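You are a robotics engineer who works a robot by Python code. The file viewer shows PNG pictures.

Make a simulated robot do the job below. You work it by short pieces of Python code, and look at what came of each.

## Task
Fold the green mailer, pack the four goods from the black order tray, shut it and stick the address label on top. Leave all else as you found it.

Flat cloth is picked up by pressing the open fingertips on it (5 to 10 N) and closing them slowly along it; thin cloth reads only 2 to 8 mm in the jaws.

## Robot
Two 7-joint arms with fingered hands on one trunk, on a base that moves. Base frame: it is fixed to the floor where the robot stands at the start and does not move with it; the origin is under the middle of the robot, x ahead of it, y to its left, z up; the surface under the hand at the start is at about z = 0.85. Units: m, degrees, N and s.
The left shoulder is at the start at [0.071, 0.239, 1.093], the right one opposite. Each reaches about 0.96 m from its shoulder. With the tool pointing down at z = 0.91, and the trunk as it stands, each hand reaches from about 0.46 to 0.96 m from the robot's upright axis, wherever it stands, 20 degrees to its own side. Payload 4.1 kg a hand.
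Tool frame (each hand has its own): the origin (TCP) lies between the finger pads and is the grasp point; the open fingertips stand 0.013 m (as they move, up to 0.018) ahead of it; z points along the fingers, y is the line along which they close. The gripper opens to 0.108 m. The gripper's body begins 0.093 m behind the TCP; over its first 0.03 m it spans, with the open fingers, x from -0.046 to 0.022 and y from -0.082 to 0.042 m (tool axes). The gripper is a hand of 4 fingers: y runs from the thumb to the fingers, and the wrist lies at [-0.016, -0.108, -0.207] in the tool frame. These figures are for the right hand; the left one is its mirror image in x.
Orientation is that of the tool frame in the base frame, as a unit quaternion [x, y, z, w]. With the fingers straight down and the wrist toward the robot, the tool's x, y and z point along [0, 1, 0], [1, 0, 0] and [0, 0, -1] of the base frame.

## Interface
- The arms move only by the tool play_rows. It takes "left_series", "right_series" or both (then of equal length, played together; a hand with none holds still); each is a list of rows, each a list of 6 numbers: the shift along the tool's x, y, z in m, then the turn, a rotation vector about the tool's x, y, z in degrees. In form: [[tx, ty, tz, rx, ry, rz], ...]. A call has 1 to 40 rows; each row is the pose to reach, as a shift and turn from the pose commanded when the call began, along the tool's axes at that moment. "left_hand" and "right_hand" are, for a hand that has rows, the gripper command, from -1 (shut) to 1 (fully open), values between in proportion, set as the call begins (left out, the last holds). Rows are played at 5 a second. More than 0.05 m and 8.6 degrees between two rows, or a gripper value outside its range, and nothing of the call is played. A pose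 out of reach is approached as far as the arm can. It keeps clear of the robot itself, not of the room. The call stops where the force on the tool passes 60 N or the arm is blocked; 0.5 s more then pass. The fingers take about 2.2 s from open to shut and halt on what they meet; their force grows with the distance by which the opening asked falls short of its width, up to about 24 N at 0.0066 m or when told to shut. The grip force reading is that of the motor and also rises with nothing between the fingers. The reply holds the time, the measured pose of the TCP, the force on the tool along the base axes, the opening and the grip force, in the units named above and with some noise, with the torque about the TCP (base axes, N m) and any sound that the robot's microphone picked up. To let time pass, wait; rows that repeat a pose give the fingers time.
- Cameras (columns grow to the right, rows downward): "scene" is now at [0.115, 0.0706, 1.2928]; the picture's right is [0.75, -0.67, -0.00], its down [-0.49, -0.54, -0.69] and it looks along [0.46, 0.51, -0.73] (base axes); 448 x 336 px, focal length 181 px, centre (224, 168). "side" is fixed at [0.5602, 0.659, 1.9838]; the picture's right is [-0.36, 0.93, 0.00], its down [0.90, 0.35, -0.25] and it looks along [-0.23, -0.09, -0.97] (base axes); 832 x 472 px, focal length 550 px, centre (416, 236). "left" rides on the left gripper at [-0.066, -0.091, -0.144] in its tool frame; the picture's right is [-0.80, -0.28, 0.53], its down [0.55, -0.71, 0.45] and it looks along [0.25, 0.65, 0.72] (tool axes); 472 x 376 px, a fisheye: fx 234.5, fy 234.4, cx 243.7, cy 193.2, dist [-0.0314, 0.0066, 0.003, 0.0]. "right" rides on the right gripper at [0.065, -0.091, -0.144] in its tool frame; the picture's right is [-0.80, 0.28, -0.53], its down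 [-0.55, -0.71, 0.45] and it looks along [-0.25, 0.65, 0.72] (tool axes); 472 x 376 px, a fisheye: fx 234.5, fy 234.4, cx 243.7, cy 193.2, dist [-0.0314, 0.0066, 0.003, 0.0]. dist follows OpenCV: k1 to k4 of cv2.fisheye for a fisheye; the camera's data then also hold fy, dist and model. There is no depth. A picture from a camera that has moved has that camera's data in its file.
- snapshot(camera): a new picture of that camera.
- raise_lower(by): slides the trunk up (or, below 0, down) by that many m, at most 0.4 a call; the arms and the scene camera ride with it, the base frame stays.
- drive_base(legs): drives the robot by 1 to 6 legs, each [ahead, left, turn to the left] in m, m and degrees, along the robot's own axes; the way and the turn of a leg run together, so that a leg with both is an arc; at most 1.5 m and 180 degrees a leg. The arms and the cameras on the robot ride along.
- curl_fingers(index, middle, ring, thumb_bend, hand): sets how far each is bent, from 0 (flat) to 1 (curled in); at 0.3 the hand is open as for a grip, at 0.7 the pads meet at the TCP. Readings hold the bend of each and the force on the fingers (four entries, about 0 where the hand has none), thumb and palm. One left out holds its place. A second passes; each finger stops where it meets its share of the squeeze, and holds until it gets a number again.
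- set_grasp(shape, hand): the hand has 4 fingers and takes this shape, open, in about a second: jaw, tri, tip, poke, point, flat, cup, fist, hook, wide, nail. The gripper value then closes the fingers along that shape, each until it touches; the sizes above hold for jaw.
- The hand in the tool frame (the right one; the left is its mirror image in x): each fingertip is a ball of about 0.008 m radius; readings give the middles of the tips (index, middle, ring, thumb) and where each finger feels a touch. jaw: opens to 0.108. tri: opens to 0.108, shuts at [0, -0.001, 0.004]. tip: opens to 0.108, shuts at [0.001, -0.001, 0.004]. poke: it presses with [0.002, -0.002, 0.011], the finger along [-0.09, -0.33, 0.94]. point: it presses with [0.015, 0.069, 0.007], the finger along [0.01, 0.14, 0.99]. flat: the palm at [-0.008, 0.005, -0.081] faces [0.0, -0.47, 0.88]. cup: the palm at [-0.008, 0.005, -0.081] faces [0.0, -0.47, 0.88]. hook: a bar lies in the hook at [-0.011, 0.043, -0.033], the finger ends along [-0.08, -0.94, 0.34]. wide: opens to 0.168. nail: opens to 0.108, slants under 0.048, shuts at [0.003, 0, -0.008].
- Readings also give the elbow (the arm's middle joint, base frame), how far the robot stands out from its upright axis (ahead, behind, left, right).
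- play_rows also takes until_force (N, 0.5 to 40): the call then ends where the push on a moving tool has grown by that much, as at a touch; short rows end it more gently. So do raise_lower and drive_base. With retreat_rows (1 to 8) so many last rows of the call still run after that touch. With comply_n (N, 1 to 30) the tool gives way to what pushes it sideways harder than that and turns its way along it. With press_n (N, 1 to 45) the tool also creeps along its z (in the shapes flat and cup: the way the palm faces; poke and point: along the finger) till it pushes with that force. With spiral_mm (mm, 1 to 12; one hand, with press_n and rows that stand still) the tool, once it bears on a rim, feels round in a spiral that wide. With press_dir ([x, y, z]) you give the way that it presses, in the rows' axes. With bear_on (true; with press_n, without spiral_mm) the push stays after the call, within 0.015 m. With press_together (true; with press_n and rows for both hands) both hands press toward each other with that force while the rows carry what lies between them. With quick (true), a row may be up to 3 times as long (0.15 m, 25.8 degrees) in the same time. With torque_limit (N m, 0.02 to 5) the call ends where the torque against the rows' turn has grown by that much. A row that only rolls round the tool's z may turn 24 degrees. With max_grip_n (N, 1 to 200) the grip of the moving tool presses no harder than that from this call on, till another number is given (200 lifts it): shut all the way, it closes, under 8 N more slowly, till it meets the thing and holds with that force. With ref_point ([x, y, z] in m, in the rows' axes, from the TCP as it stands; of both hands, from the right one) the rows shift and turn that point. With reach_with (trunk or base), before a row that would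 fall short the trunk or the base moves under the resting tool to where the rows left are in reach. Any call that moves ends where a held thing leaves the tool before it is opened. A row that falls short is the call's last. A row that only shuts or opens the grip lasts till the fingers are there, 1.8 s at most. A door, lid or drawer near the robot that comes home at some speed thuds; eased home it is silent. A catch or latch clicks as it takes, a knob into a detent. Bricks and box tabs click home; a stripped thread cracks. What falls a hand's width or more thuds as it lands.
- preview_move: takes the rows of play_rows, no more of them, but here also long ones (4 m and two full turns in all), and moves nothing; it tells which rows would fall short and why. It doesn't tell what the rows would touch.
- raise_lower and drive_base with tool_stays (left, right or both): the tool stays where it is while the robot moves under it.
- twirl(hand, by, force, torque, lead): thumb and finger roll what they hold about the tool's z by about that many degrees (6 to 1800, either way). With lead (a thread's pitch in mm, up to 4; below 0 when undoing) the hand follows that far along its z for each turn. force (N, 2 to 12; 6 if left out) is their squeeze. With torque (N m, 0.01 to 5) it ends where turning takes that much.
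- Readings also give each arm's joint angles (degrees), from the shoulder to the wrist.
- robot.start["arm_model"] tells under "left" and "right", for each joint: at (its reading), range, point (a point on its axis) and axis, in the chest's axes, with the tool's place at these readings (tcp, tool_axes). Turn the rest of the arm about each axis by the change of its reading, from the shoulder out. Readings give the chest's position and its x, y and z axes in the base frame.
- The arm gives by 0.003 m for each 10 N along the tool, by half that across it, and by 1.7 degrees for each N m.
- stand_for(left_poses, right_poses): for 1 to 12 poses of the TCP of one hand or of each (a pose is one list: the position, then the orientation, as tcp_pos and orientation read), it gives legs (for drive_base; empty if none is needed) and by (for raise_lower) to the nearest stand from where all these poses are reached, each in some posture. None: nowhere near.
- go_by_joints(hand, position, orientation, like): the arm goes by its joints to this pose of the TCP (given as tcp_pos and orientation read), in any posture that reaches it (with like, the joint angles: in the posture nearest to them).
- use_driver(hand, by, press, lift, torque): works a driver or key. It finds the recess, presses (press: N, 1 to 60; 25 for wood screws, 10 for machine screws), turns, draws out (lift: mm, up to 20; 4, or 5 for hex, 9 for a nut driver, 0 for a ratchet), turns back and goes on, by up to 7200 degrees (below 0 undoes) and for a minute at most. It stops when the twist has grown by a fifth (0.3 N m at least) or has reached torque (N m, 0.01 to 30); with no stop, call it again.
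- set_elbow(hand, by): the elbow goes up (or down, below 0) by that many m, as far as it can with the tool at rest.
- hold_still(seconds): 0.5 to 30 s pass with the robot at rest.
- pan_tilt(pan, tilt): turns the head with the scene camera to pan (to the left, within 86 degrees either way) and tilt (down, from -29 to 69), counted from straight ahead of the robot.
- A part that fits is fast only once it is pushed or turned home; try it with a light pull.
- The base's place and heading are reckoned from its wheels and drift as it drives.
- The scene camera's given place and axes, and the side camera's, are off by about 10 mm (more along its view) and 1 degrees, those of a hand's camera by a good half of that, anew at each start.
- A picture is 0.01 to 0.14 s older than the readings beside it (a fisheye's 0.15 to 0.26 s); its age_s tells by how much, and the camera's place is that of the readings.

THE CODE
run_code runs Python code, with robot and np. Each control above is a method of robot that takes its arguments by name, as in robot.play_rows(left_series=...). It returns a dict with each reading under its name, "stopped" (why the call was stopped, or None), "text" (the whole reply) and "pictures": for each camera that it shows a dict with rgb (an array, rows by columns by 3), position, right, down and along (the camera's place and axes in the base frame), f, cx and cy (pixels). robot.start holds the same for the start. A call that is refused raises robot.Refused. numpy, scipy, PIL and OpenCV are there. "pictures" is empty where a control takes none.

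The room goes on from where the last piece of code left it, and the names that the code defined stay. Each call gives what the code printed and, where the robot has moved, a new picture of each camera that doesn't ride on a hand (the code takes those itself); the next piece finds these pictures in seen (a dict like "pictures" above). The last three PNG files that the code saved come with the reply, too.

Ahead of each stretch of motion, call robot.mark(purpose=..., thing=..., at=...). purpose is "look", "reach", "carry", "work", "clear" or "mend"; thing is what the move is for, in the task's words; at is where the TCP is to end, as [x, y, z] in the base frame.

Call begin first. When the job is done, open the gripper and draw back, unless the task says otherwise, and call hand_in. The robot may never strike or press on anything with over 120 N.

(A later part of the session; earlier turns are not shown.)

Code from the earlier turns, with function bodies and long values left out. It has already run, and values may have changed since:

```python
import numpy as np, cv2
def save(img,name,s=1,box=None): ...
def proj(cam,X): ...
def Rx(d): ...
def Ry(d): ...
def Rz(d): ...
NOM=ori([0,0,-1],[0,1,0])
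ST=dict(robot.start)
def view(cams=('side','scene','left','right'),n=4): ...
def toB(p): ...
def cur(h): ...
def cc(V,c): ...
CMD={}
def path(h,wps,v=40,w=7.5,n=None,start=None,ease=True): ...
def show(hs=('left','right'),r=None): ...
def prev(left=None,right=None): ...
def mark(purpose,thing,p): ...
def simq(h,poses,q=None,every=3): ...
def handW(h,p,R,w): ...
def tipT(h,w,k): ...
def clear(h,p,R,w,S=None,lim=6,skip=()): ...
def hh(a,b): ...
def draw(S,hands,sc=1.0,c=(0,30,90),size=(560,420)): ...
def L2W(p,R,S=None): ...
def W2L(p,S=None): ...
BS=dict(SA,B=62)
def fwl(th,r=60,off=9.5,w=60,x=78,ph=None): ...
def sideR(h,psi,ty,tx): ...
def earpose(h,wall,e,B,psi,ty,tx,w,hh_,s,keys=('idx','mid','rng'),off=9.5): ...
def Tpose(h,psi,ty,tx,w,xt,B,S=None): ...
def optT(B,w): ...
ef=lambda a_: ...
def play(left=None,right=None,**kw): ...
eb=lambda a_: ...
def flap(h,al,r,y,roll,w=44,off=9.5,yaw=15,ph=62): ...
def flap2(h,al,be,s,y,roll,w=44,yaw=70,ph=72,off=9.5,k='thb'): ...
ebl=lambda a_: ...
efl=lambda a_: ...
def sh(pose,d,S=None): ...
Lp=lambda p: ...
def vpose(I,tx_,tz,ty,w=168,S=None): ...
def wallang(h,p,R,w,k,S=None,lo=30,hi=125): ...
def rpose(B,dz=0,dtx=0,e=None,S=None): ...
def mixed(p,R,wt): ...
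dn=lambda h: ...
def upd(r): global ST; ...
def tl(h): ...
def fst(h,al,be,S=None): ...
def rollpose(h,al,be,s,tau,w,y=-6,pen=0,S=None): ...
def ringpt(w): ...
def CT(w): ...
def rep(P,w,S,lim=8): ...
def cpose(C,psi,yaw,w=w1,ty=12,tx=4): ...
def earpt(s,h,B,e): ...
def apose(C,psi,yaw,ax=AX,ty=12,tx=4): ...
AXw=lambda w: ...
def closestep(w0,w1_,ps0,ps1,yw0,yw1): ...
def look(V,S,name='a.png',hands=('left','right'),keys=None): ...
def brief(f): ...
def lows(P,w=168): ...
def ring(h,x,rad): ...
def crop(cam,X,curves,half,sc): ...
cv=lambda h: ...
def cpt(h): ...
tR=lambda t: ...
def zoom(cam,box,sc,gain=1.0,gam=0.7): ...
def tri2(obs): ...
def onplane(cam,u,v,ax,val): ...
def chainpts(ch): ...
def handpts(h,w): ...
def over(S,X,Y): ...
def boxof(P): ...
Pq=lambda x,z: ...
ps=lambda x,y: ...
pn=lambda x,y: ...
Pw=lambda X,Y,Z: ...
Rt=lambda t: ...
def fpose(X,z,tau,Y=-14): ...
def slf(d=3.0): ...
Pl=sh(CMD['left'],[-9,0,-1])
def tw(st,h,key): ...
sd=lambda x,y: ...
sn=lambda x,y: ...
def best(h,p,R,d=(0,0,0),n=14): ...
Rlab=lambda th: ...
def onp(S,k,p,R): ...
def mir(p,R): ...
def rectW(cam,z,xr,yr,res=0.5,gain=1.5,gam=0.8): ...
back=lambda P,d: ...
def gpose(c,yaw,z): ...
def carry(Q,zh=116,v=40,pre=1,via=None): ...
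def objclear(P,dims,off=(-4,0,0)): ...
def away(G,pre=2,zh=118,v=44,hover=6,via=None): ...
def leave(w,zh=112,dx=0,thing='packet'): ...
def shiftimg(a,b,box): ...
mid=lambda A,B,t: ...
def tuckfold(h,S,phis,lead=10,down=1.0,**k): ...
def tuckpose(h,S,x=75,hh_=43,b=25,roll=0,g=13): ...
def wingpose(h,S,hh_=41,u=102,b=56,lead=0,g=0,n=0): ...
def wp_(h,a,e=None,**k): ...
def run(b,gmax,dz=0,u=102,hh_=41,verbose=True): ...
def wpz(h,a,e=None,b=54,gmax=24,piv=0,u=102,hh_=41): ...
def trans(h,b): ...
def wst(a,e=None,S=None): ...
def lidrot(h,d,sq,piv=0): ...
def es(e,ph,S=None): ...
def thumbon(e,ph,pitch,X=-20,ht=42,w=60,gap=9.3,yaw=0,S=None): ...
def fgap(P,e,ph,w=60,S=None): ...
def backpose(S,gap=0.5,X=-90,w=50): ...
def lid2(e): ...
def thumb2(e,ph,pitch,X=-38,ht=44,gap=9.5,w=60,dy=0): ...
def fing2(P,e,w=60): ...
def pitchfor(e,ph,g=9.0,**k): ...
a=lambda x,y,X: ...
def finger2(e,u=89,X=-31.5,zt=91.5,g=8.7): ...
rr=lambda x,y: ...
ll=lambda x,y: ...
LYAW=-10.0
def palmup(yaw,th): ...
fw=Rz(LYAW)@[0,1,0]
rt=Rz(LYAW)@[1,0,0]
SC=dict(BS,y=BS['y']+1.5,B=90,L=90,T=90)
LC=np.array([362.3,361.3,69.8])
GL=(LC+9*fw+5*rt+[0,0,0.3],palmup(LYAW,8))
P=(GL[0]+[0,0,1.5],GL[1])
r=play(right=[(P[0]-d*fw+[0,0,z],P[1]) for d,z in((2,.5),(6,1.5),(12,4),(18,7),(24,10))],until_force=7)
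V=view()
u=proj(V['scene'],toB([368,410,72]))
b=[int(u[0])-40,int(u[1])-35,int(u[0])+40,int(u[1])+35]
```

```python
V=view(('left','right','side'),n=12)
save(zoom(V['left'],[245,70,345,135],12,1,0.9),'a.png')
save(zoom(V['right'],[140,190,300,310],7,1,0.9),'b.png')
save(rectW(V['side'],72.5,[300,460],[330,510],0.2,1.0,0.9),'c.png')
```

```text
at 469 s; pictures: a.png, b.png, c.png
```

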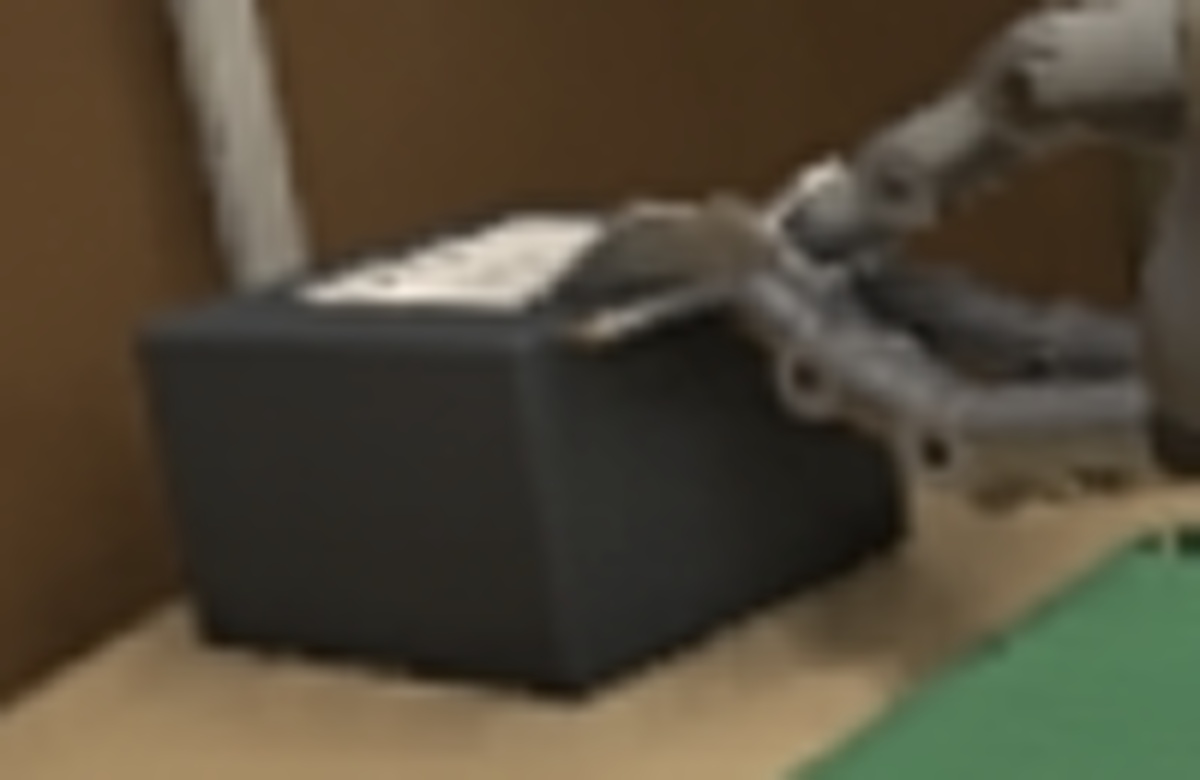

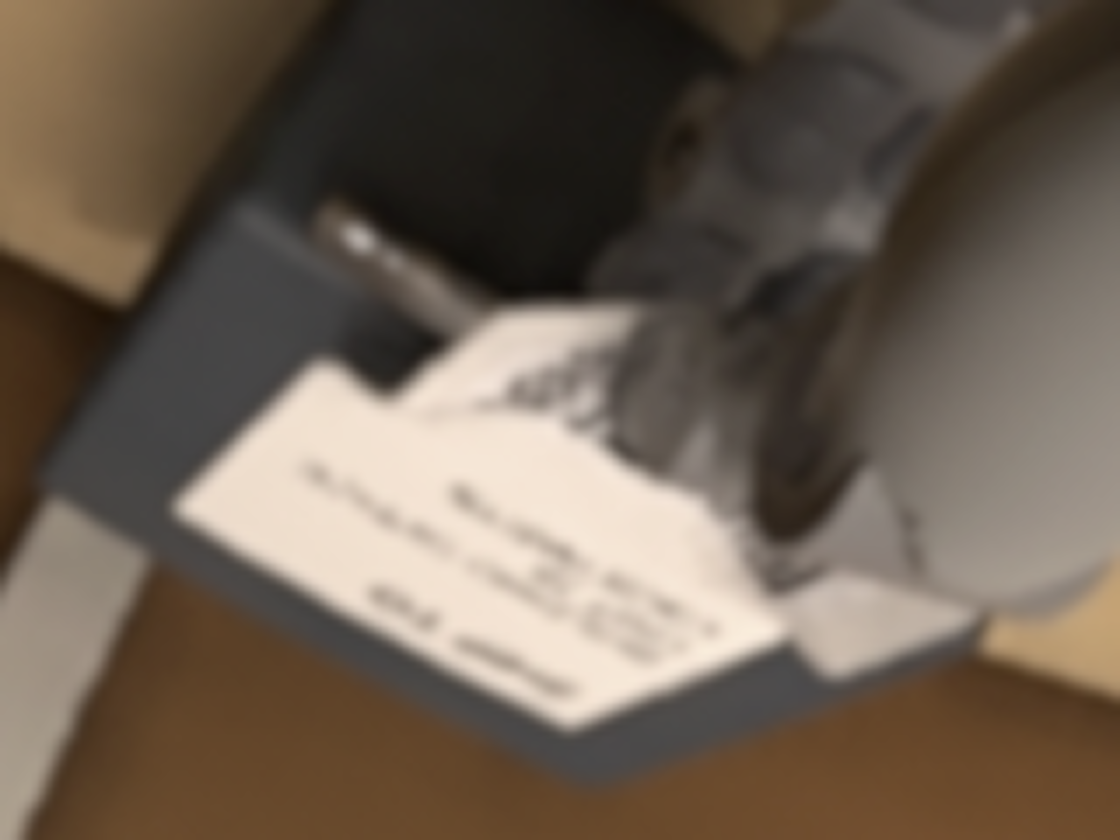

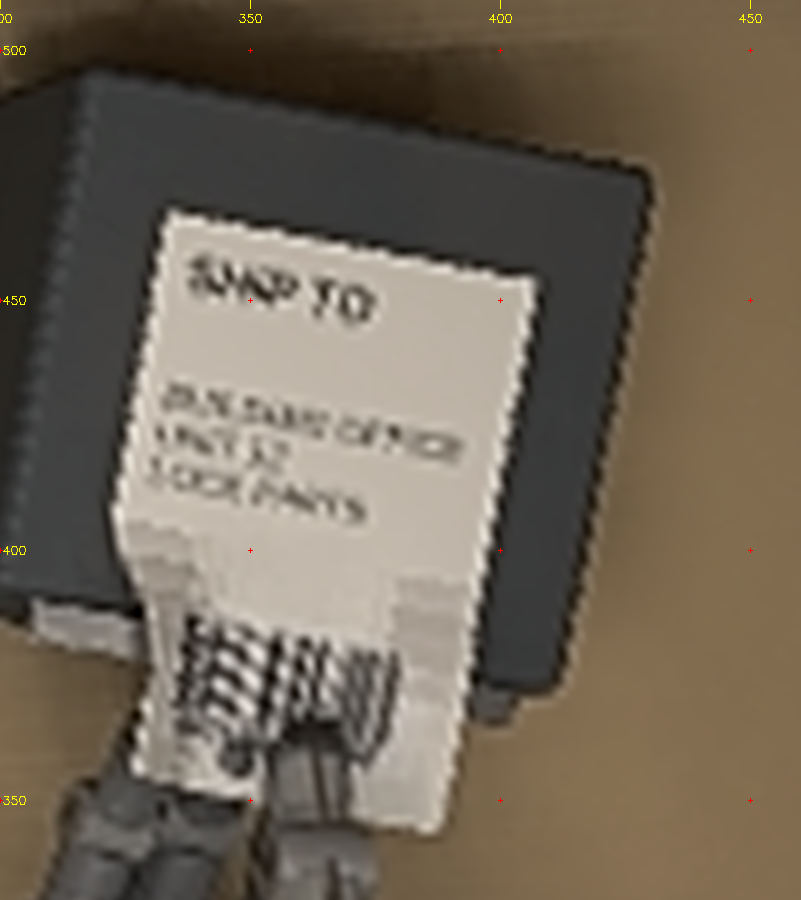

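```python
p0,R0=CMD['right']
def peelpose(s,th,pitch):
    return p0+fw*s*(1-np.cos(np.radians(th)))+np.array([0,0,s*np.sin(np.radians(th))]),palmup(LYAW,pitch)
WP=[peelpose(38,15,14),peelpose(40,32,24),peelpose(70,35,28),peelpose(104,35,28),peelpose(125,35,28)]
P=path('right',WP,v=6,w=4)
print(len(P))
for p,R in P: print(p.round(1))
print(prev(right=P))
```

```text
15
[368.2 367.7  76.3]
[368.3 368.5  82. ]
[368.6 369.9  86.7]
[368.9 371.9  90.8]
[369.3 373.9  95.5]
[369.6 375.8 100.9]
[369.9 377.6 106.3]
[370.2 379.4 111.8]
[370.6 381.2 117.2]
[370.9 382.9 122.7]
[371.2 384.5 128.2]
[371.4 386.2 133.7]
[371.7 387.9 139.1]
[372.  389.2 143.3]
[372.1 389.7 144.9]
every row is in reach
right fingertips at the last pose, as now bent (base frame): [[0.714, 0.239, 0.991], [0.71, 0.256, 0.989], [0.707, 0.274, 0.994], [0.717, 0.246, 1.001]]
None
at 469 s; pictures: scene, side
```

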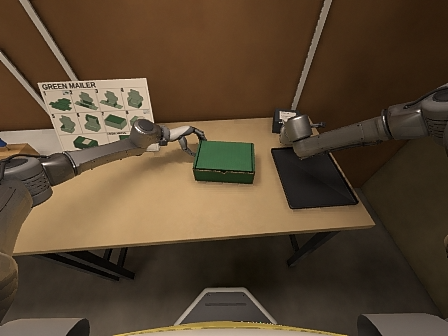

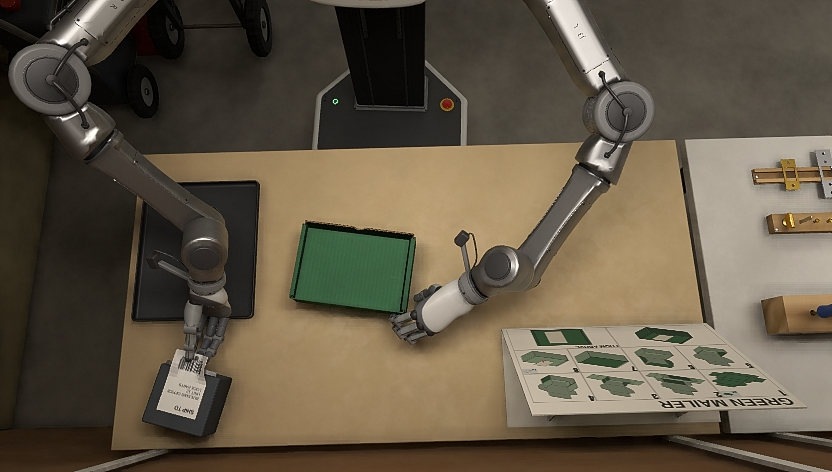

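```python
simq('right',P)
mark('work','address label',P[-1][0])
r=play(right=P+[P[-1]],until_force=6)
V=view()
save(zoom(V['left'],[235,40,355,135],10,1,0.9),'a.png')
save(zoom(V['right'],[0,0,472,376],2,1,0.9),'b.png')
save(rectW(V['side'],72.5,[280,480],[300,510],0.25,1.0,0.9),'c.png')
```

```text
0 [83, 52, -117, 92, 30, -44, -67] elbow [510. -21. 409.] 
3 [92, 50, -122, 90, 57, -38, -84] elbow [487. -12. 457.] 
6 [96, 49, -123, 87, 75, -38, -98] elbow [471.  -9. 479.] 
9 [98, 49, -122, 86, 82, -40, -103] elbow [468.  -9. 488.] 
12 [99, 49, -121, 85, 84, -41, -106] elbow [467. -10. 496.] 
14 [99, 49, -121, 84, 85, -41, -107] elbow [466. -11. 498.] 
  | time: 472.8
  | right_touch: [[0.0061, 0.0011, 0.0041], [-0.0101, -0.0005, 0.003], -, [0.001, 0.0004, 0.0026]]
  | right joints allow a turn about the tool's z of: [180.0, -140.0]
right p [372.2 390.1 143.2] dcmd [ 0.1  0.4 -1.7] 0.3 F [ 0.5 -0.5  0.1] w 0.0 ff [3.9, 1.3, 0.1, 0.1, 4.3, 0.0] q [99, 50, -121, 86, 83, -41, -105]
   tips [[380.2, 389.0, 137.1], [362.2, 391.5, 136.6], [344.8, 394.9, 141.4], [374.0, 395.6, 147.9]]
at 473 s; pictures: scene, side, a.png, b.png, c.png
```

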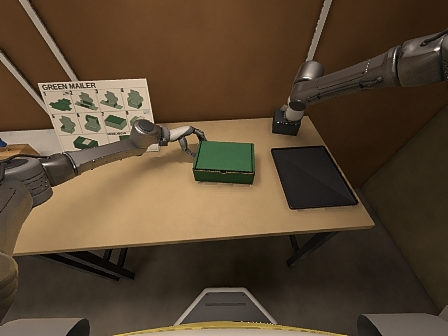

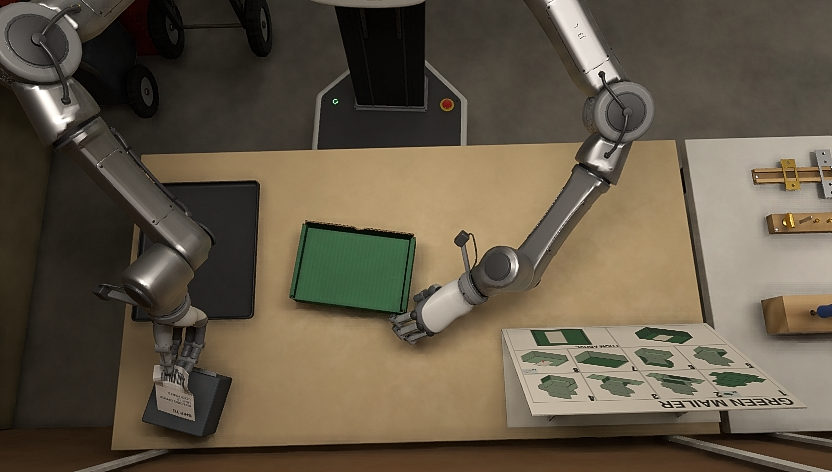

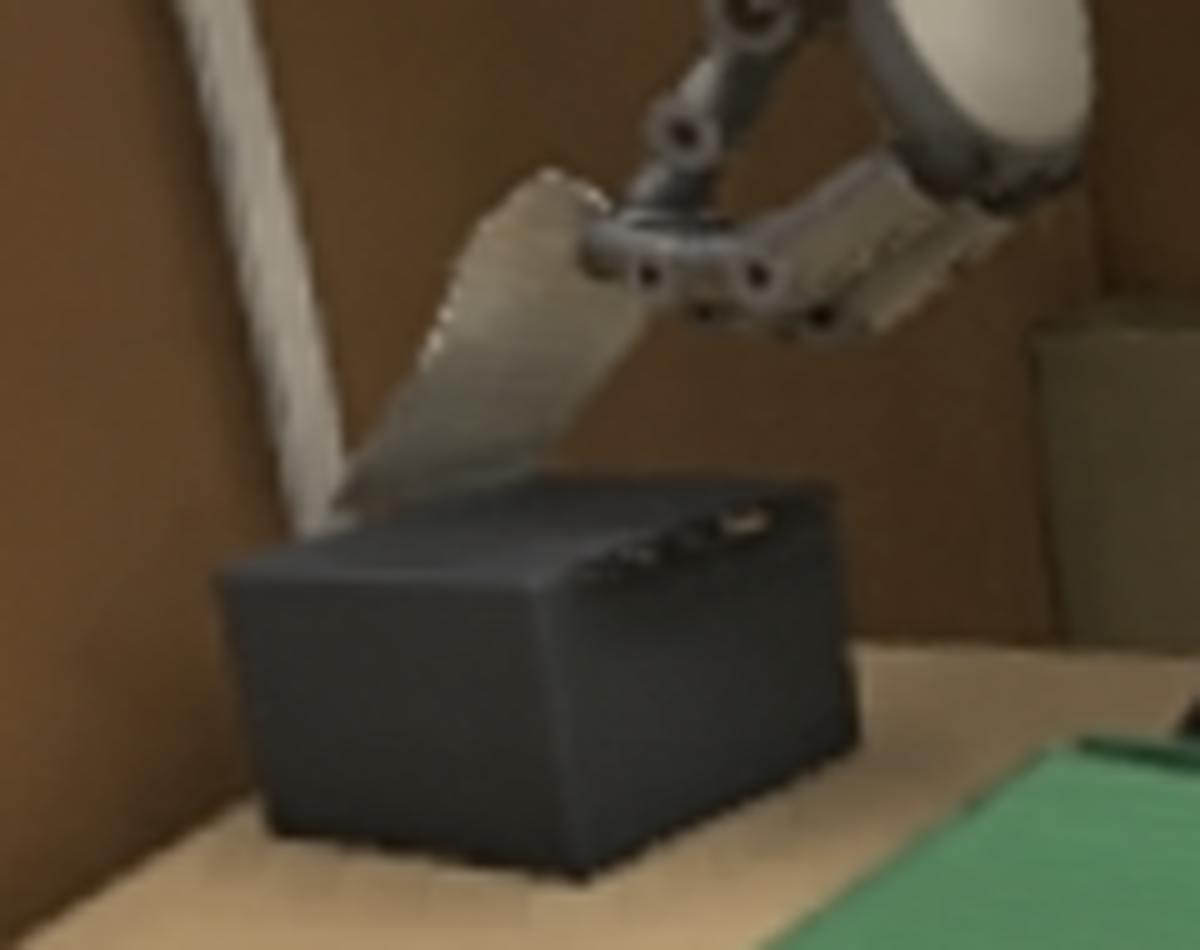

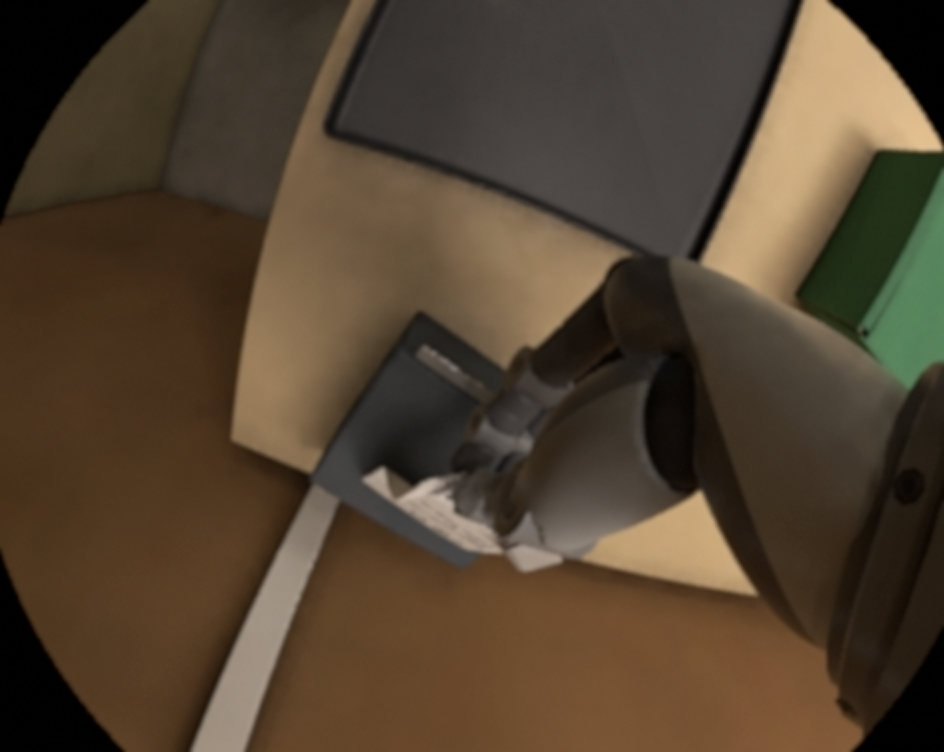

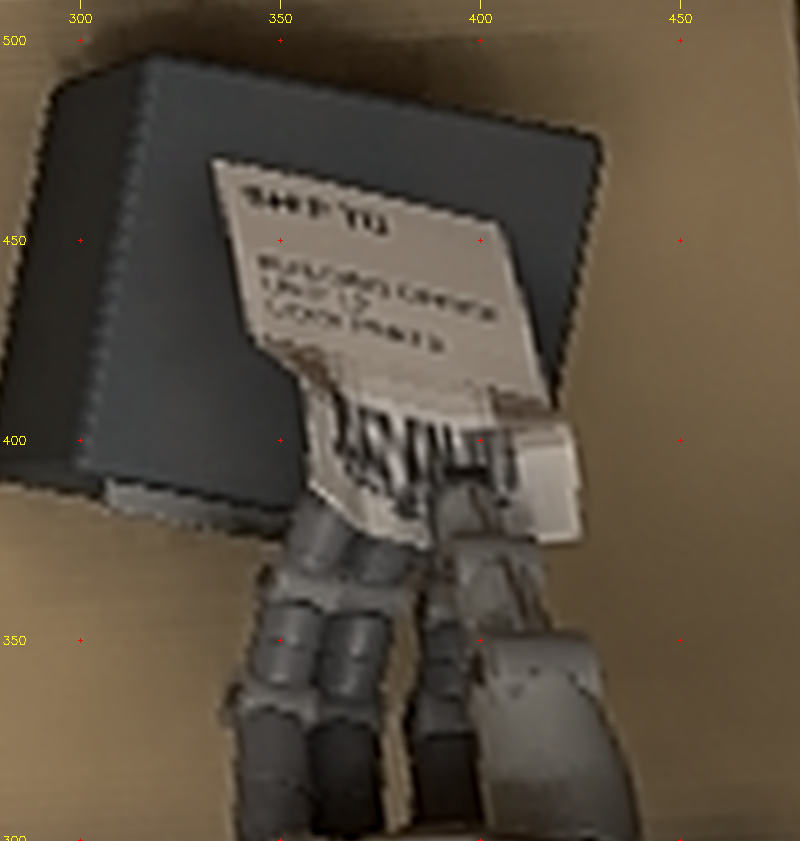

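```python
V=view(('left','right','side','scene'),n=12)
S_,L_,R_=cc(V,'side'),cc(V,'left'),cc(V,'right')
def zg(cam,box,sc,gain=1,gam=0.9,step=10):
    im=zoom(cam,box,sc,gain,gam).copy()
    for u in range((box[0]//step+1)*step,box[2],step):
        for v in range((box[1]//step+1)*step,box[3],step):
            cv2.circle(im,(int((u-box[0]+.5)*sc),int((v-box[1]+.5)*sc)),2,(255,0,0),-1)
        cv2.putText(im,str(u),(int((u-box[0]+.5)*sc)-15,14),0,0.45,(255,255,0),1)
    for v in range((box[1]//step+1)*step,box[3],step): cv2.putText(im,str(v),(0,int((v-box[1]+.5)*sc)+5),0,0.45,(255,255,0),1)
    return im
save(zg(L_,[255,45,325,110],14),'a.png');save(zg(S_,[140,350,215,430],12),'b.png');save(zg(R_,[170,210,310,300],8),'c.png')
```

```text
at 473 s; pictures: a.png, b.png, c.png
```

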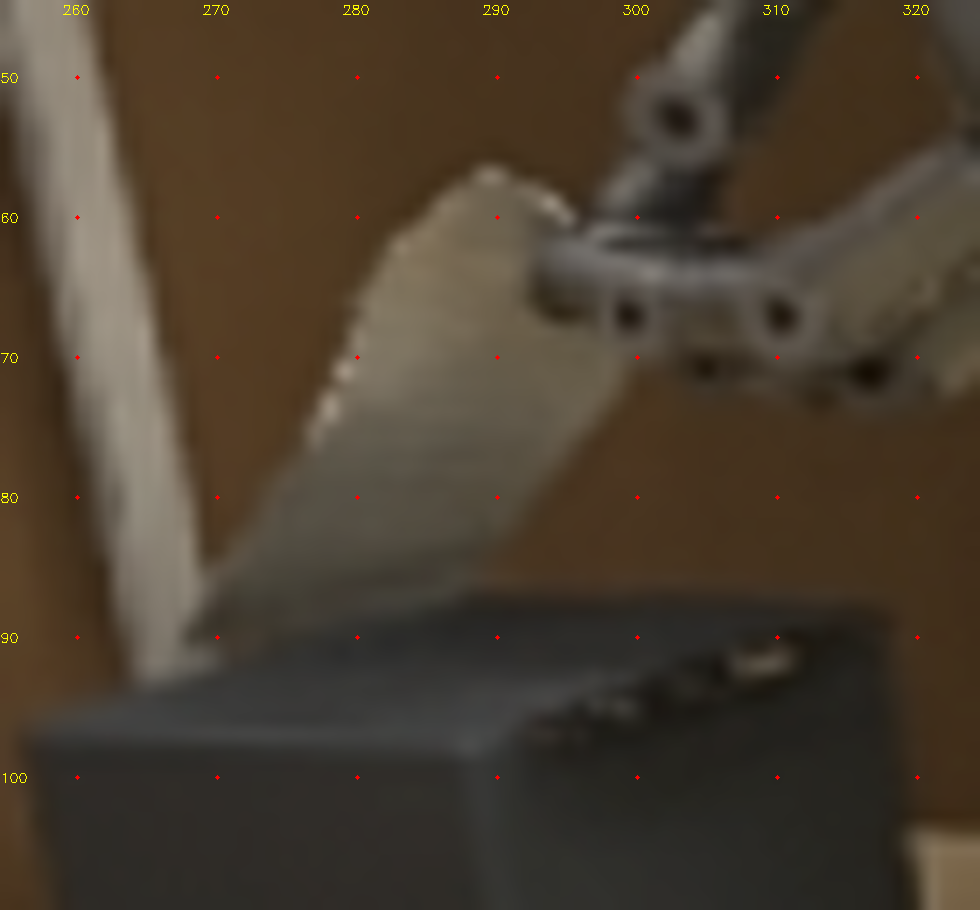

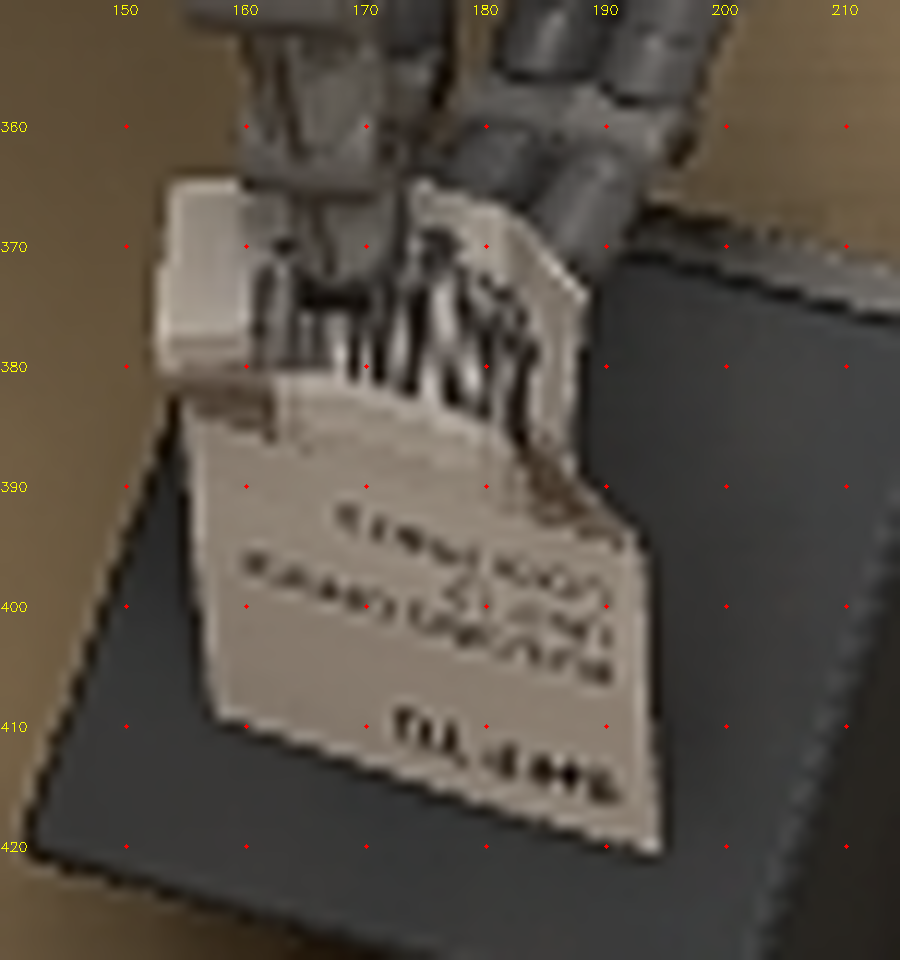

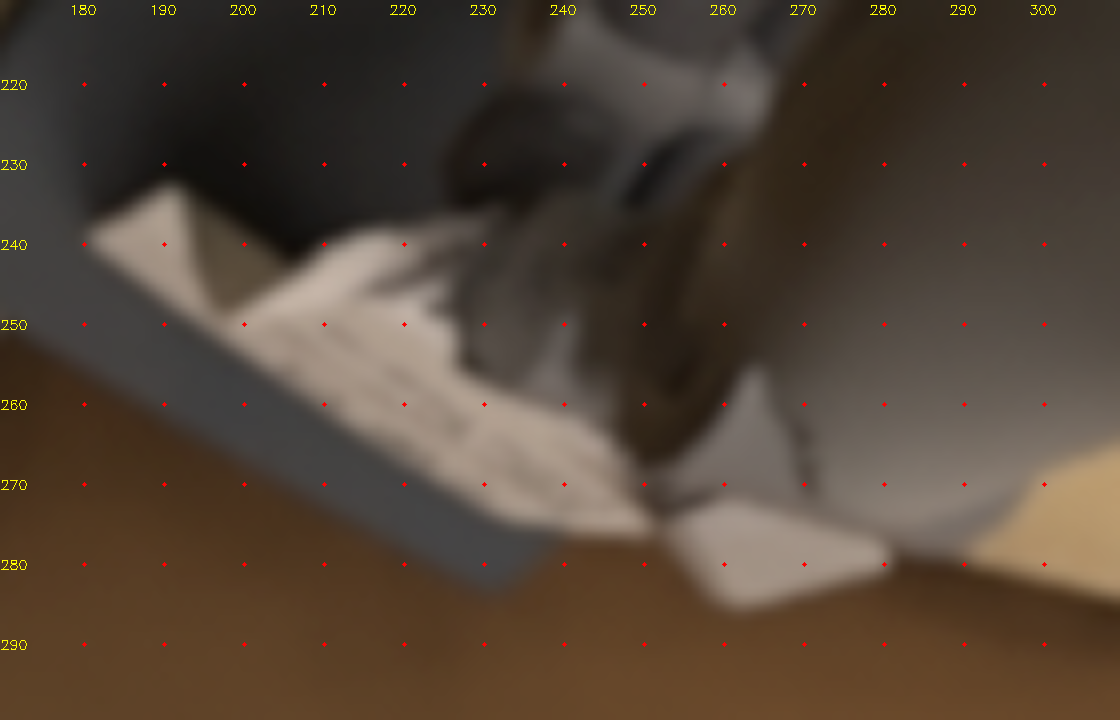

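```python
pts={'farL':[(S_,194.5,420.5),(L_,267.5,90.2),(R_,232.5,274.5)],'farR':[(S_,157.7,409.3),(R_,180.3,239.5),(L_,288,86.5)],
'midL':[(S_,193,394.5),(R_,252,276),(L_,276.5,77)],'midR':[(S_,154.5,383),(R_,191.5,232.5)],
'nearL':[(S_,188.5,374),(L_,289.3,56.5),(R_,281,279.5)],'nearL2':[(S_,187.5,389),(L_,283,62),(R_,261,285.5)]}
p,R=cur('right');LP={}
for k,o in pts.items():
    X,e=tri2(o);LP[k]=X;print(k,X.round(1),e,'tool',(R.T@(X-p)).round(1))
print(np.linalg.norm(LP['farL']-LP['farR']),np.linalg.norm(LP['farL']-LP['midL']),np.linalg.norm(LP['farR']-LP['midR']))
fc=(LP['farL']+LP['farR'])/2;print(fc,np.linalg.norm(fc-p),np.degrees(np.arcsin((p-fc)[2]/np.linalg.norm(fc-p))))
d=LP['midL']-LP['farL'];print(np.degrees(np.arcsin(d[2]/np.linalg.norm(d))))
```

```text
farL [341.6 479.8  82. ] [0.7, 0.6, 0.8] tool [-45.8  15.7 101.9]
farR [415.2 464.7  76.1] [0.8, 0.8, 0.7] tool [ 29.3  21.8 102.8]
midL [335.7 437.8 116.3] [3.9, 2.5, 2.6] tool [-44.3   5.   48.4]
midR [409.2 415.3 119.8] [0.3, 0.5] tool [32.   6.2 38.5]
nearL [333.4 397.4 159.1] [1.3, 1.3, 1.5] tool [-39.4 -14.3  -7.1]
nearL2 [337.5 420.9 147.4] [0.6, 0.5, 1.4] tool [-39.6 -15.   19.5]
75.39398394724391 54.52125348922262 66.22429972193271
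[378.42758035 472.22567605  79.06787236] 104.37909132842152 37.90945900310726
38.99450456607796
at 473 s; pictures: none, as the robot has not moved
```

```python
print(SC,BS,NOM)
for th in (10,15,20,25,30,35,40):
    R=palmup(BS['yaw'],th);X,r,N=handW('right',np.zeros(3),R,0);i=(X[:,2]-r).argmin();X2,r2,N2=handW('right',np.zeros(3),R,20);j=(X2[:,2]-r2).argmin()
    print(th,N[i],X[i].round(0),round((X[:,2]-r).min(),1),'| open20',N2[j],X2[j].round(0),round((X2[:,2]-r2).min(),1),'far',(R@[-8.2,18.7,102.3]).round(1))
```

```text
{'x': 72.3, 'y': 180.8, 'yaw': -5.2, 'z': 0, 'pitch': 0, 'roll': 0, 'F': 84, 'B': 90, 'L': 90, 'T': 90, 'eFr': 90, 'eBr': 90, 'wr': 90, 'or': 90, 'sr': 90.0, 'ir': 90.0, 'eFl': 90, 'eBl': 90, 'wl': 90, 'ol': 90, 'sl': 90.0, 'il': 90.0} {'x': 72.3, 'y': 179.3, 'yaw': -5.2, 'z': 0, 'pitch': 0, 'roll': 0, 'F': 84, 'B': 91, 'L': 41, 'T': 49, 'eFr': 90, 'eBr': 90, 'wr': 90, 'or': 90, 'sr': 90.0, 'ir': 90.0, 'eFl': 90, 'eBl': 90, 'wl': 90, 'ol': 90, 'sl': 90.0, 'il': 90.0} [[-1.  0.  0.]
 [ 0.  1.  0.]
 [ 0.  0. -1.]]
10 mid0 [-13. -36. -38.] -48.5 | open20 mid0 [-14. -39. -42.] -52.3 far [  0.7  97.8 -36.2]
15 mid0 [-14. -40. -35.] -45.1 | open20 mid0 [-14. -43. -39.] -48.7 far [  0.4  94.3 -44.5]
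20 mid0 [-14. -42. -31.] -41.4 | open20 mid0 [-14. -46. -35.] -44.7 far [ -0.   90.1 -52.6]
25 mid0 [-14. -45. -27.] -37.5 | open20 mid0 [-14. -49. -30.] -40.5 far [ -0.5  85.2 -60.2]
30 mid0 [-14. -47. -23.] -33.3 | open20 mid0 [-15. -51. -26.] -36.0 far [ -1.   79.7 -67.3]
35 mid0 [-15. -49. -19.] -29.0 | open20 mid1 [-12. -25. -24.] -33.0 far [ -1.5  73.5 -74. ]
40 mid1 [-12. -21. -17.] -25.5 | open20 mid1 [-13. -27. -22.] -30.7 far [ -2.2  66.8 -80.1]
at 473 s; pictures: none, as the robot has not moved
```

```python
FT=np.array([-8.2,18.7,102.3]);p,R=cur('right')
ET=R.T@(LP['farR']-LP['farL']);ET/=np.linalg.norm(ET)
def rplace(th=21,roll=-4.5,dyaw=0,far=(18,58,75.5),FT=FT):
    R=palmup(BS['yaw']+dyaw,th)@Rz(roll);F=L2W(far,np.eye(3),SC)[0];return F-R@FT,R
for roll in(-4.5,0,4.5):
    P_,R_2=rplace(roll=roll);e=Rz(-BS['yaw'])@R_2@ET;print(roll,W2L(P_,SC).round(1),e.round(3),np.degrees(np.arctan2(e[1],e[0])).round(1),clear('right',P_,R_2,0,SC,lim=15),best('right',P_,R_2))
def lpin(a=-20,c=-30,w=50,pt=(-8,48,75),b=0):
    R=Rz(BS['yaw'])@Ry(c)@Rz(a)@Rx(b)@NOM;T=L2W(pt,np.eye(3),SC)[0]+[0,0,8];return T-R@tipT('left',w,'thb'),R
def rwipe(x,y,a=10,b=-12,w=50,z=75,c=0):
    R=Rz(BS['yaw']+a)@Rx(b)@Ry(c)@NOM;T=L2W((x,y,z),np.eye(3),SC)[0]+[0,0,8];return T-R@(tipT('right',w,'idx')+tipT('right',w,'mid'))/2,R
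for a,c,b in((-35,-30,0),(-20,-30,0),(-20,-30,10),(-5,-30,15),(-35,-25,10)):
    A=lpin(a,c,b=b);print(a,c,b,'tips',[W2L(A[0]+A[1]@tipT('left',50,k),SC).round().tolist() for k in('idx','mid','rng')],clear('left',*A,50,SC,lim=8),best('left',*A))
    print('    ',hh((*A,50),(*rplace(),0)),'|',hh((*A,50),(*rwipe(-1,22),50)),'|',hh((*A,50),(*rwipe(37,52),50)),'|',hh((*A,50),(*rwipe(-1,-52),50)))
```

```text
-4.5 [ 24.7 -30.6 130.2] [ 1.     0.011 -0.007] 0.6 ['F:mid0 11', 'L:mid0 10', 'T:mid0 10'] [80, 31, -77, 105, -128, 92, 94] el[382, 25, 366]
0 [ 26.2 -30.8 129.6] [ 0.997 -0.017 -0.08 ] -1.0 ['F:mid0 11', 'L:mid0 10', 'T:mid0 10'] [66, 30, -78, 123, 39, -102, -73] el[406, 0, 276]
4.5 [ 27.6 -31.1 129. ] [ 0.987 -0.045 -0.153] -2.6 ['F:mid0 12', 'L:mid0 10', 'T:mid0 10'] [78, 33, -75, 108, -130, 88, 100] el[403, 20, 360]
-35 -30 0 tips [[34.0, 96.0, 105.0], [20.0, 106.0, 98.0], [6.0, 116.0, 94.0]] ['L:thbT -4'] [46, 28, -41, 93, 62, -48, 18] el[-287, -82, 175]
     thb1-rngT 62 | thb1-idx1 -6 | idx2-mid0 -0 | cam20-palm00 31
-20 -30 0 tips [[22.0, 106.0, 98.0], [6.0, 112.0, 90.0], [-10.0, 118.0, 85.0]] ['L:thbT -4'] [69, 44, -86, 95, 42, -21, 79] el[-333, -32, 327]
     thb1-rngT 61 | thb1-idx1 -8 | cam20-cam20 -0 | cam20-palm00 25
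-20 -30 10 tips [[16.0, 105.0, 108.0], [0.0, 112.0, 100.0], [-16.0, 117.0, 95.0]] ['L:thbT -4'] [64, 45, -85, 95, 7, -19, 107] el[-349, -49, 297]
     cam20-wrist0 45 | thb1-idx1 -9 | cam20-cam20 10 | cam20-palm00 8
-5 -30 15 tips [[-1.0, 111.0, 105.0], [-17.0, 112.0, 96.0], [-34.0, 113.0, 90.0]] ['L:thbT -4'] [34, 19, -36, 101, 16, -57, 59] el[-244, -137, 101]
     cam20-thb0 31 | thb1-idx1 -12 | cam20-cam20 -9 | cam20-palm00 -9
-35 -25 10 tips [[30.0, 95.0, 112.0], [16.0, 106.0, 105.0], [1.0, 115.0, 103.0]] ['L:thbT -4'] [38, 23, -34, 98, 49, -49, 17] el[-267, -114, 129]
     cam20-palm21 47 | thb1-idx1 -8 | idxT-mid0 -1 | cam20-palm00 18
at 473 s; pictures: none, as the robot has not moved
```

```python
print([j['range'] for j in robot.start['arm_model']['right']['joints']] if 'joints' in robot.start['arm_model']['right'] else robot.start['arm_model']['right'])
PL=rplace();HV=(PL[0]+[0,0,16],PL[1])
p0,R0=CMD['right']
Pc=path('right',[(p0+[-15,-20,22],palmup(LYAW,24)),((230,240,175),palmup(-7,21)@Rz(-3)),((125,165,160),PL[1]),HV],v=40,w=6)
q=simq('right',Pc,every=2);print(len(Pc))
save(np.vstack([draw(SC,[('left',*lpin(-35,-30),50),('right',*PL,0)],1.1,(72,180,120),(640,520)),draw(SC,[('left',*lpin(-35,-30),50),('right',*rwipe(-1,22),50)],1.1,(72,180,120),(640,520))]),'a.png')
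```

```text
{'at': [102.67, 22.14, -65.24, 69.61, -114.64, 88.42, -112.7], 'range': [[-66.0, 170.0], [-23.0, 147.0], [-147.0, 147.0], [2.0, 144.0], [-164.0, 164.0], [-115.0, 115.0], [-172.0, 172.0]], 'point': [[0.0661, -0.1683, 0.0001], [0.0872, -0.2342, 0.0254], [0.1987, -0.2363, 0.0527], [0.4585, -0.21, 0.1209], [0.5216, -0.1241, 0.1491], [0.5464, 0.108, 0.1612], [0.5798, 0.1082, 0.1175]], 'axis': [[-0.0011, -0.9561, 0.2932], [0.2227, -0.286, -0.932], [0.9712, -0.0185, 0.2377], [-0.2379, -0.1415, 0.9609], [0.3235, 0.9213, 0.2158], [-0.7333, 0.3882, -0.5582], [0.6068, 0.0031, -0.7949]], 'slides': [False, False, False, False, False, False, False], 'tcp': [0.6559, 0.125, -0.045], 'tool_axes': [[0.0001, 1.0, 0.0039], [1.0, -0.0001, 0.0062], [0.0062, 0.0039, -1.0]]}
0 [101, 51, -122, 90, 78, -41, -99] elbow [474. -17. 511.] 
2 [104, 53, -123, 105, 64, -45, -83] elbow [480. -27. 533.] 
4 [106, 51, -123, 115, 57, -52, -72] elbow [469. -25. 542.] 
6 [107, 47, -121, 122, 54, -59, -63] elbow [439. -14. 546.] 
8 [108, 40, -118, 125, 55, -64, -56] elbow [392.   2. 542.] 
10 [107, 31, -116, 125, 56, -68, -50] elbow [339.  14. 529.] 
11 [107, 30, -116, 125, 56, -69, -49] elbow [330.  16. 525.] 
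12
at 473 s; pictures: a.png
```

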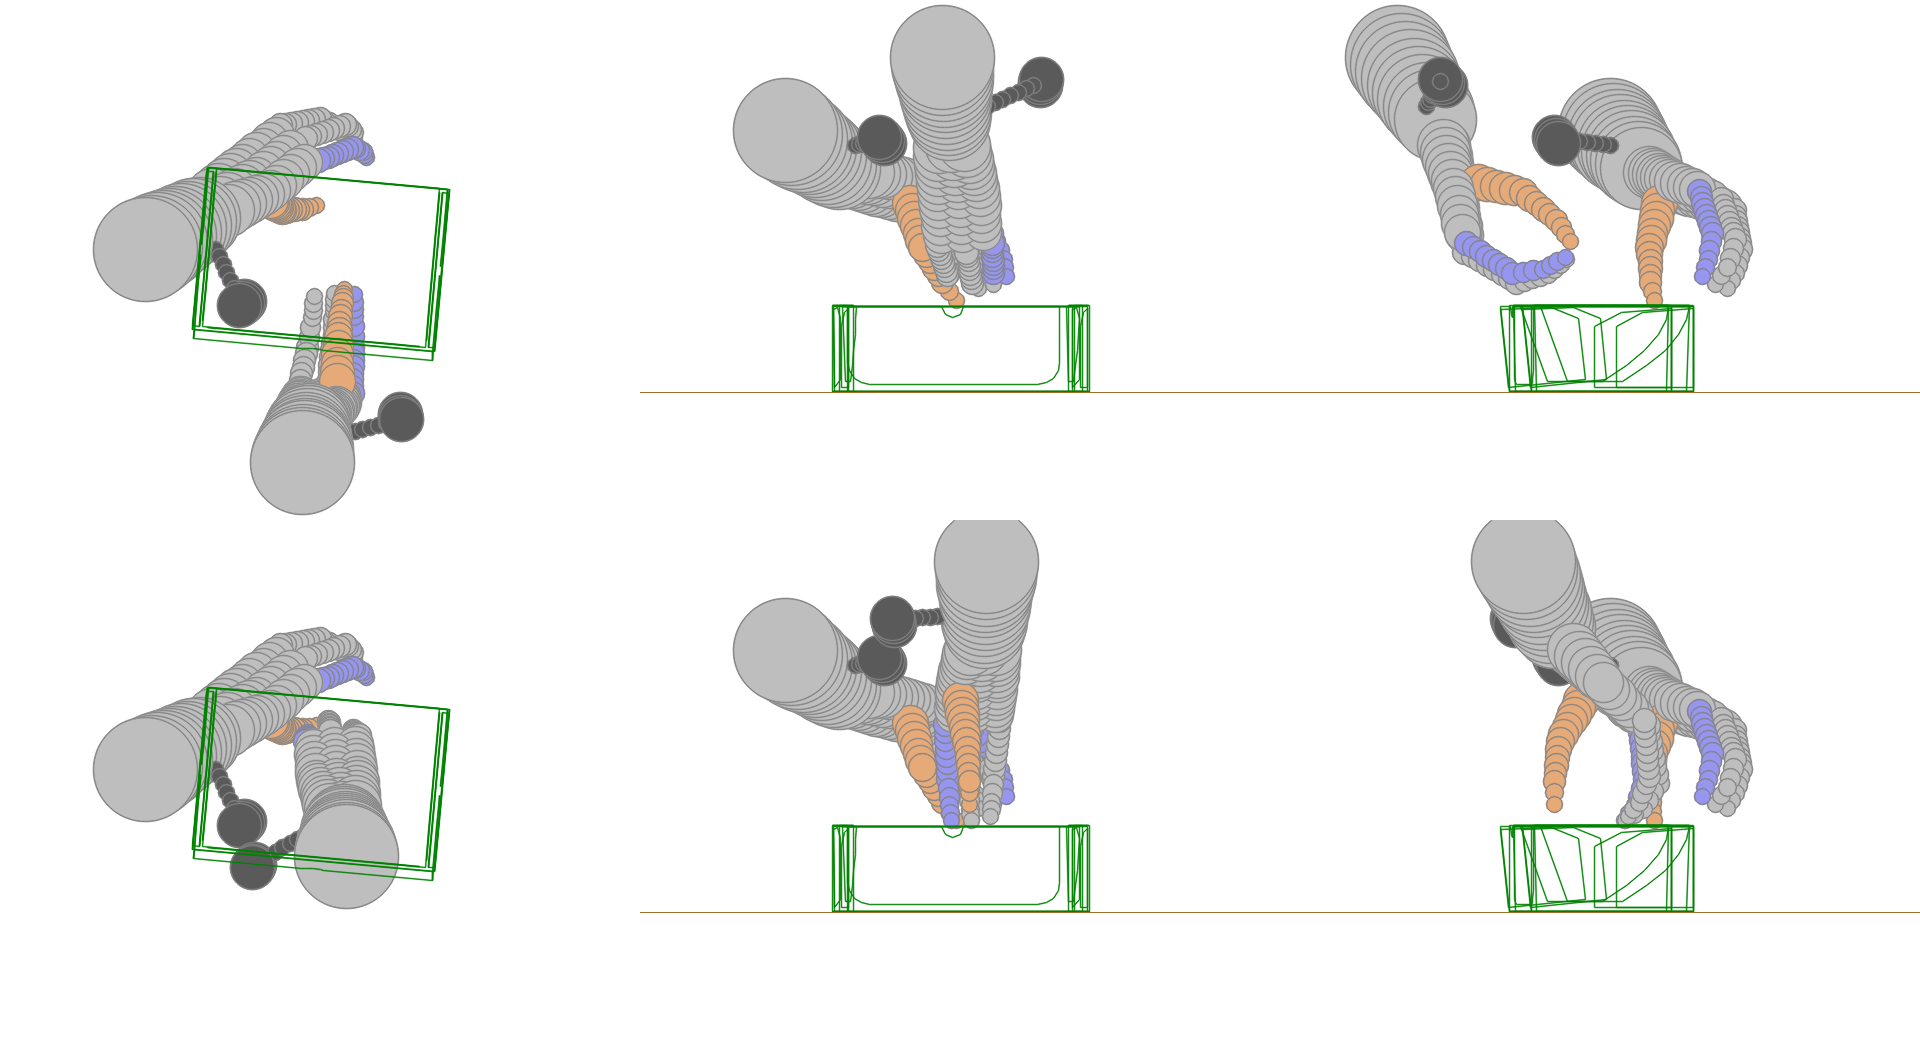

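```python
def hd(a,b):
    Xa,ra,Na=handW('left',*a);Xb,rb,Nb=handW('right',*b);d=np.linalg.norm(Xa[:,None]-Xb[None],axis=2)-ra[:,None]-rb[None];return d.min()
res=[]
WPT=[(-1,18),(-1,-50),(37,-50),(37,10),(37,50)]
for a,c,b in((-35,-30,0),(-25,-35,0),(-25,-45,0),(-15,-40,0),(-15,-45,10),(-5,-45,10),(-35,-45,0)):
  A=lpin(a,c,b=b,pt=(-10,49,75));tz=min(W2L(A[0]+A[1]@tipT('left',50,k),SC)[2] for k in('idx','mid','rng'))
  for ra in(15,30,45):
    for rb,w in((-8,90),(-10,70),(-6,108)):
        d=[hd((*A,50),(*rwipe(x,y,ra,rb,w),w)) for x,y in WPT];res.append((min(d),a,c,b,ra,rb,w,np.round(d).tolist(),round(tz),clear('left',*A,50,SC,lim=8)))
for x in sorted(res,key=lambda x:-x[0])[:22]: print(x)
```

```text
(np.float64(13.33859554719161), -35, -45, 0, 15, -6, 108, [13.0, 71.0, 87.0, 40.0, 22.0], 97, ['L:thbT -4'])
(np.float64(12.948329325114969), -25, -45, 0, 15, -6, 108, [13.0, 70.0, 87.0, 40.0, 22.0], 89, ['L:thbT -4'])
(np.float64(11.92305120192524), -15, -40, 0, 15, -6, 108, [12.0, 63.0, 87.0, 40.0, 22.0], 81, ['L:thbT -4'])
(np.float64(11.845440173670404), -15, -45, 10, 15, -6, 108, [12.0, 50.0, 85.0, 40.0, 22.0], 88, ['L:thbT -4'])
(np.float64(11.63271163246123), -25, -35, 0, 15, -6, 108, [12.0, 56.0, 87.0, 40.0, 22.0], 88, ['L:thbT -4'])
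(np.float64(11.365515221585277), -35, -30, 0, 15, -6, 108, [11.0, 53.0, 84.0, 40.0, 20.0], 94, ['L:thbT -4'])
(np.float64(11.243322170874727), -5, -45, 10, 15, -6, 108, [11.0, 49.0, 80.0, 40.0, 22.0], 80, ['L:thbT -4'])
(np.float64(10.619074680197897), -25, -45, 0, 15, -8, 90, [11.0, 64.0, 84.0, 40.0, 22.0], 89, ['L:thbT -4'])
(np.float64(10.61907468019788), -35, -45, 0, 15, -8, 90, [11.0, 66.0, 85.0, 40.0, 16.0], 97, ['L:thbT -4'])
(np.float64(10.286320840241839), -35, -45, 0, 30, -6, 108, [10.0, 68.0, 85.0, 42.0, 19.0], 97, ['L:thbT -4'])
(np.float64(9.891528788876094), -25, -45, 0, 30, -6, 108, [10.0, 68.0, 85.0, 42.0, 23.0], 89, ['L:thbT -4'])
(np.float64(9.64588000417277), -15, -40, 0, 15, -8, 90, [10.0, 55.0, 83.0, 40.0, 22.0], 81, ['L:thbT -4'])
(np.float64(9.351692356434977), -25, -35, 0, 15, -8, 90, [9.0, 49.0, 80.0, 40.0, 22.0], 88, ['L:thbT -4'])
(np.float64(9.13108715387894), -15, -45, 10, 15, -8, 90, [9.0, 45.0, 80.0, 40.0, 22.0], 88, ['L:thbT -4'])
(np.float64(9.078102210308245), -35, -30, 0, 15, -8, 90, [9.0, 46.0, 78.0, 40.0, 15.0], 94, ['L:thbT -4'])
(np.float64(8.858728946229757), -15, -40, 0, 30, -6, 108, [9.0, 67.0, 84.0, 42.0, 23.0], 81, ['L:thbT -4'])
(np.float64(8.793888092321499), -15, -45, 10, 30, -6, 108, [9.0, 57.0, 83.0, 42.0, 23.0], 88, ['L:thbT -4'])
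(np.float64(8.56890915087314), -25, -35, 0, 30, -6, 108, [9.0, 62.0, 84.0, 42.0, 23.0], 88, ['L:thbT -4'])
(np.float64(8.402811638960479), -5, -45, 10, 15, -8, 90, [8.0, 42.0, 74.0, 40.0, 22.0], 80, ['L:thbT -4'])
(np.float64(8.304627557714237), -35, -30, 0, 30, -6, 108, [8.0, 59.0, 84.0, 42.0, 18.0], 94, ['L:thbT -4'])
(np.float64(8.184665458014653), -5, -45, 10, 30, -6, 108, [8.0, 55.0, 82.0, 42.0, 23.0], 80, ['L:thbT -4'])
(np.float64(7.678869923715567), -25, -45, 0, 15, -10, 70, [8.0, 58.0, 78.0, 36.0, 20.0], 89, ['L:thbT -4'])
at 473 s; pictures: none, as the robot has not moved
```

```python
PIN=lpin(-35,-35,pt=(-10,49,75))
l0,Rl0=CMD['left']
LH=sh(PIN,(-28,6,32))
Pl=path('left',[(sh((l0,Rl0),(-5,9,14))[0],Rl0),(sh((l0,Rl0),(0,12,62))[0],mid((l0,Rl0),LH,.3)[1]),(sh((l0,Rl0),(35,14,88))[0],mid((l0,Rl0),LH,.7)[1]),LH],n=16)
Pc=path('right',[(p0+[-8,-14,22],palmup(LYAW,25)),((235,245,178),palmup(-7,21)@Rz(-3)),((128,168,162),PL[1]),HV],n=16)
for i,(a,b) in enumerate(zip(Pl,Pc)):
    print(i,W2L(a[0]+a[1]@tipT('left',50,'thb'),SC).round(),clear('left',*a,50,SC,lim=10),'|',b[0].round(),'far',(b[0]+b[1]@FT).round(),clear('right',*b,0,SC,lim=15),hh((*a,50),(*b,0)))
simq('left',Pl,every=5);prev(left=Pl,right=Pc)
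```

```text
Traceback (most recent call last):
  File "code268", line 4, in <module>
    Pl=path('left',[(sh((l0,Rl0),(-5,9,14))[0],Rl0),(sh((l0,Rl0),(0,12,62))[0],mid((l0,Rl0),LH,.3)[1]),(sh((l0,Rl0),(35,14,88))[0],mid((l0,Rl0),LH,.7)[1]),LH],n=16)
                                                                               ~~~^^^^^^^^^^^^^^^^
  File "code222", line 3, in <lambda>
    mid=lambda A,B,t:Slerp([0,1],Rot.from_matrix([A,B]))(t).as_matrix()
                                 ~~~~~~~~~~~~~~~^^^^^^^
ValueError: setting an array element with a sequence. The requested array has an inhomogeneous shape after 3 dimensions. The detected shape was (2, 2, 3) + inhomogeneous part.
at 473 s; pictures: none, as the robot has not moved
```

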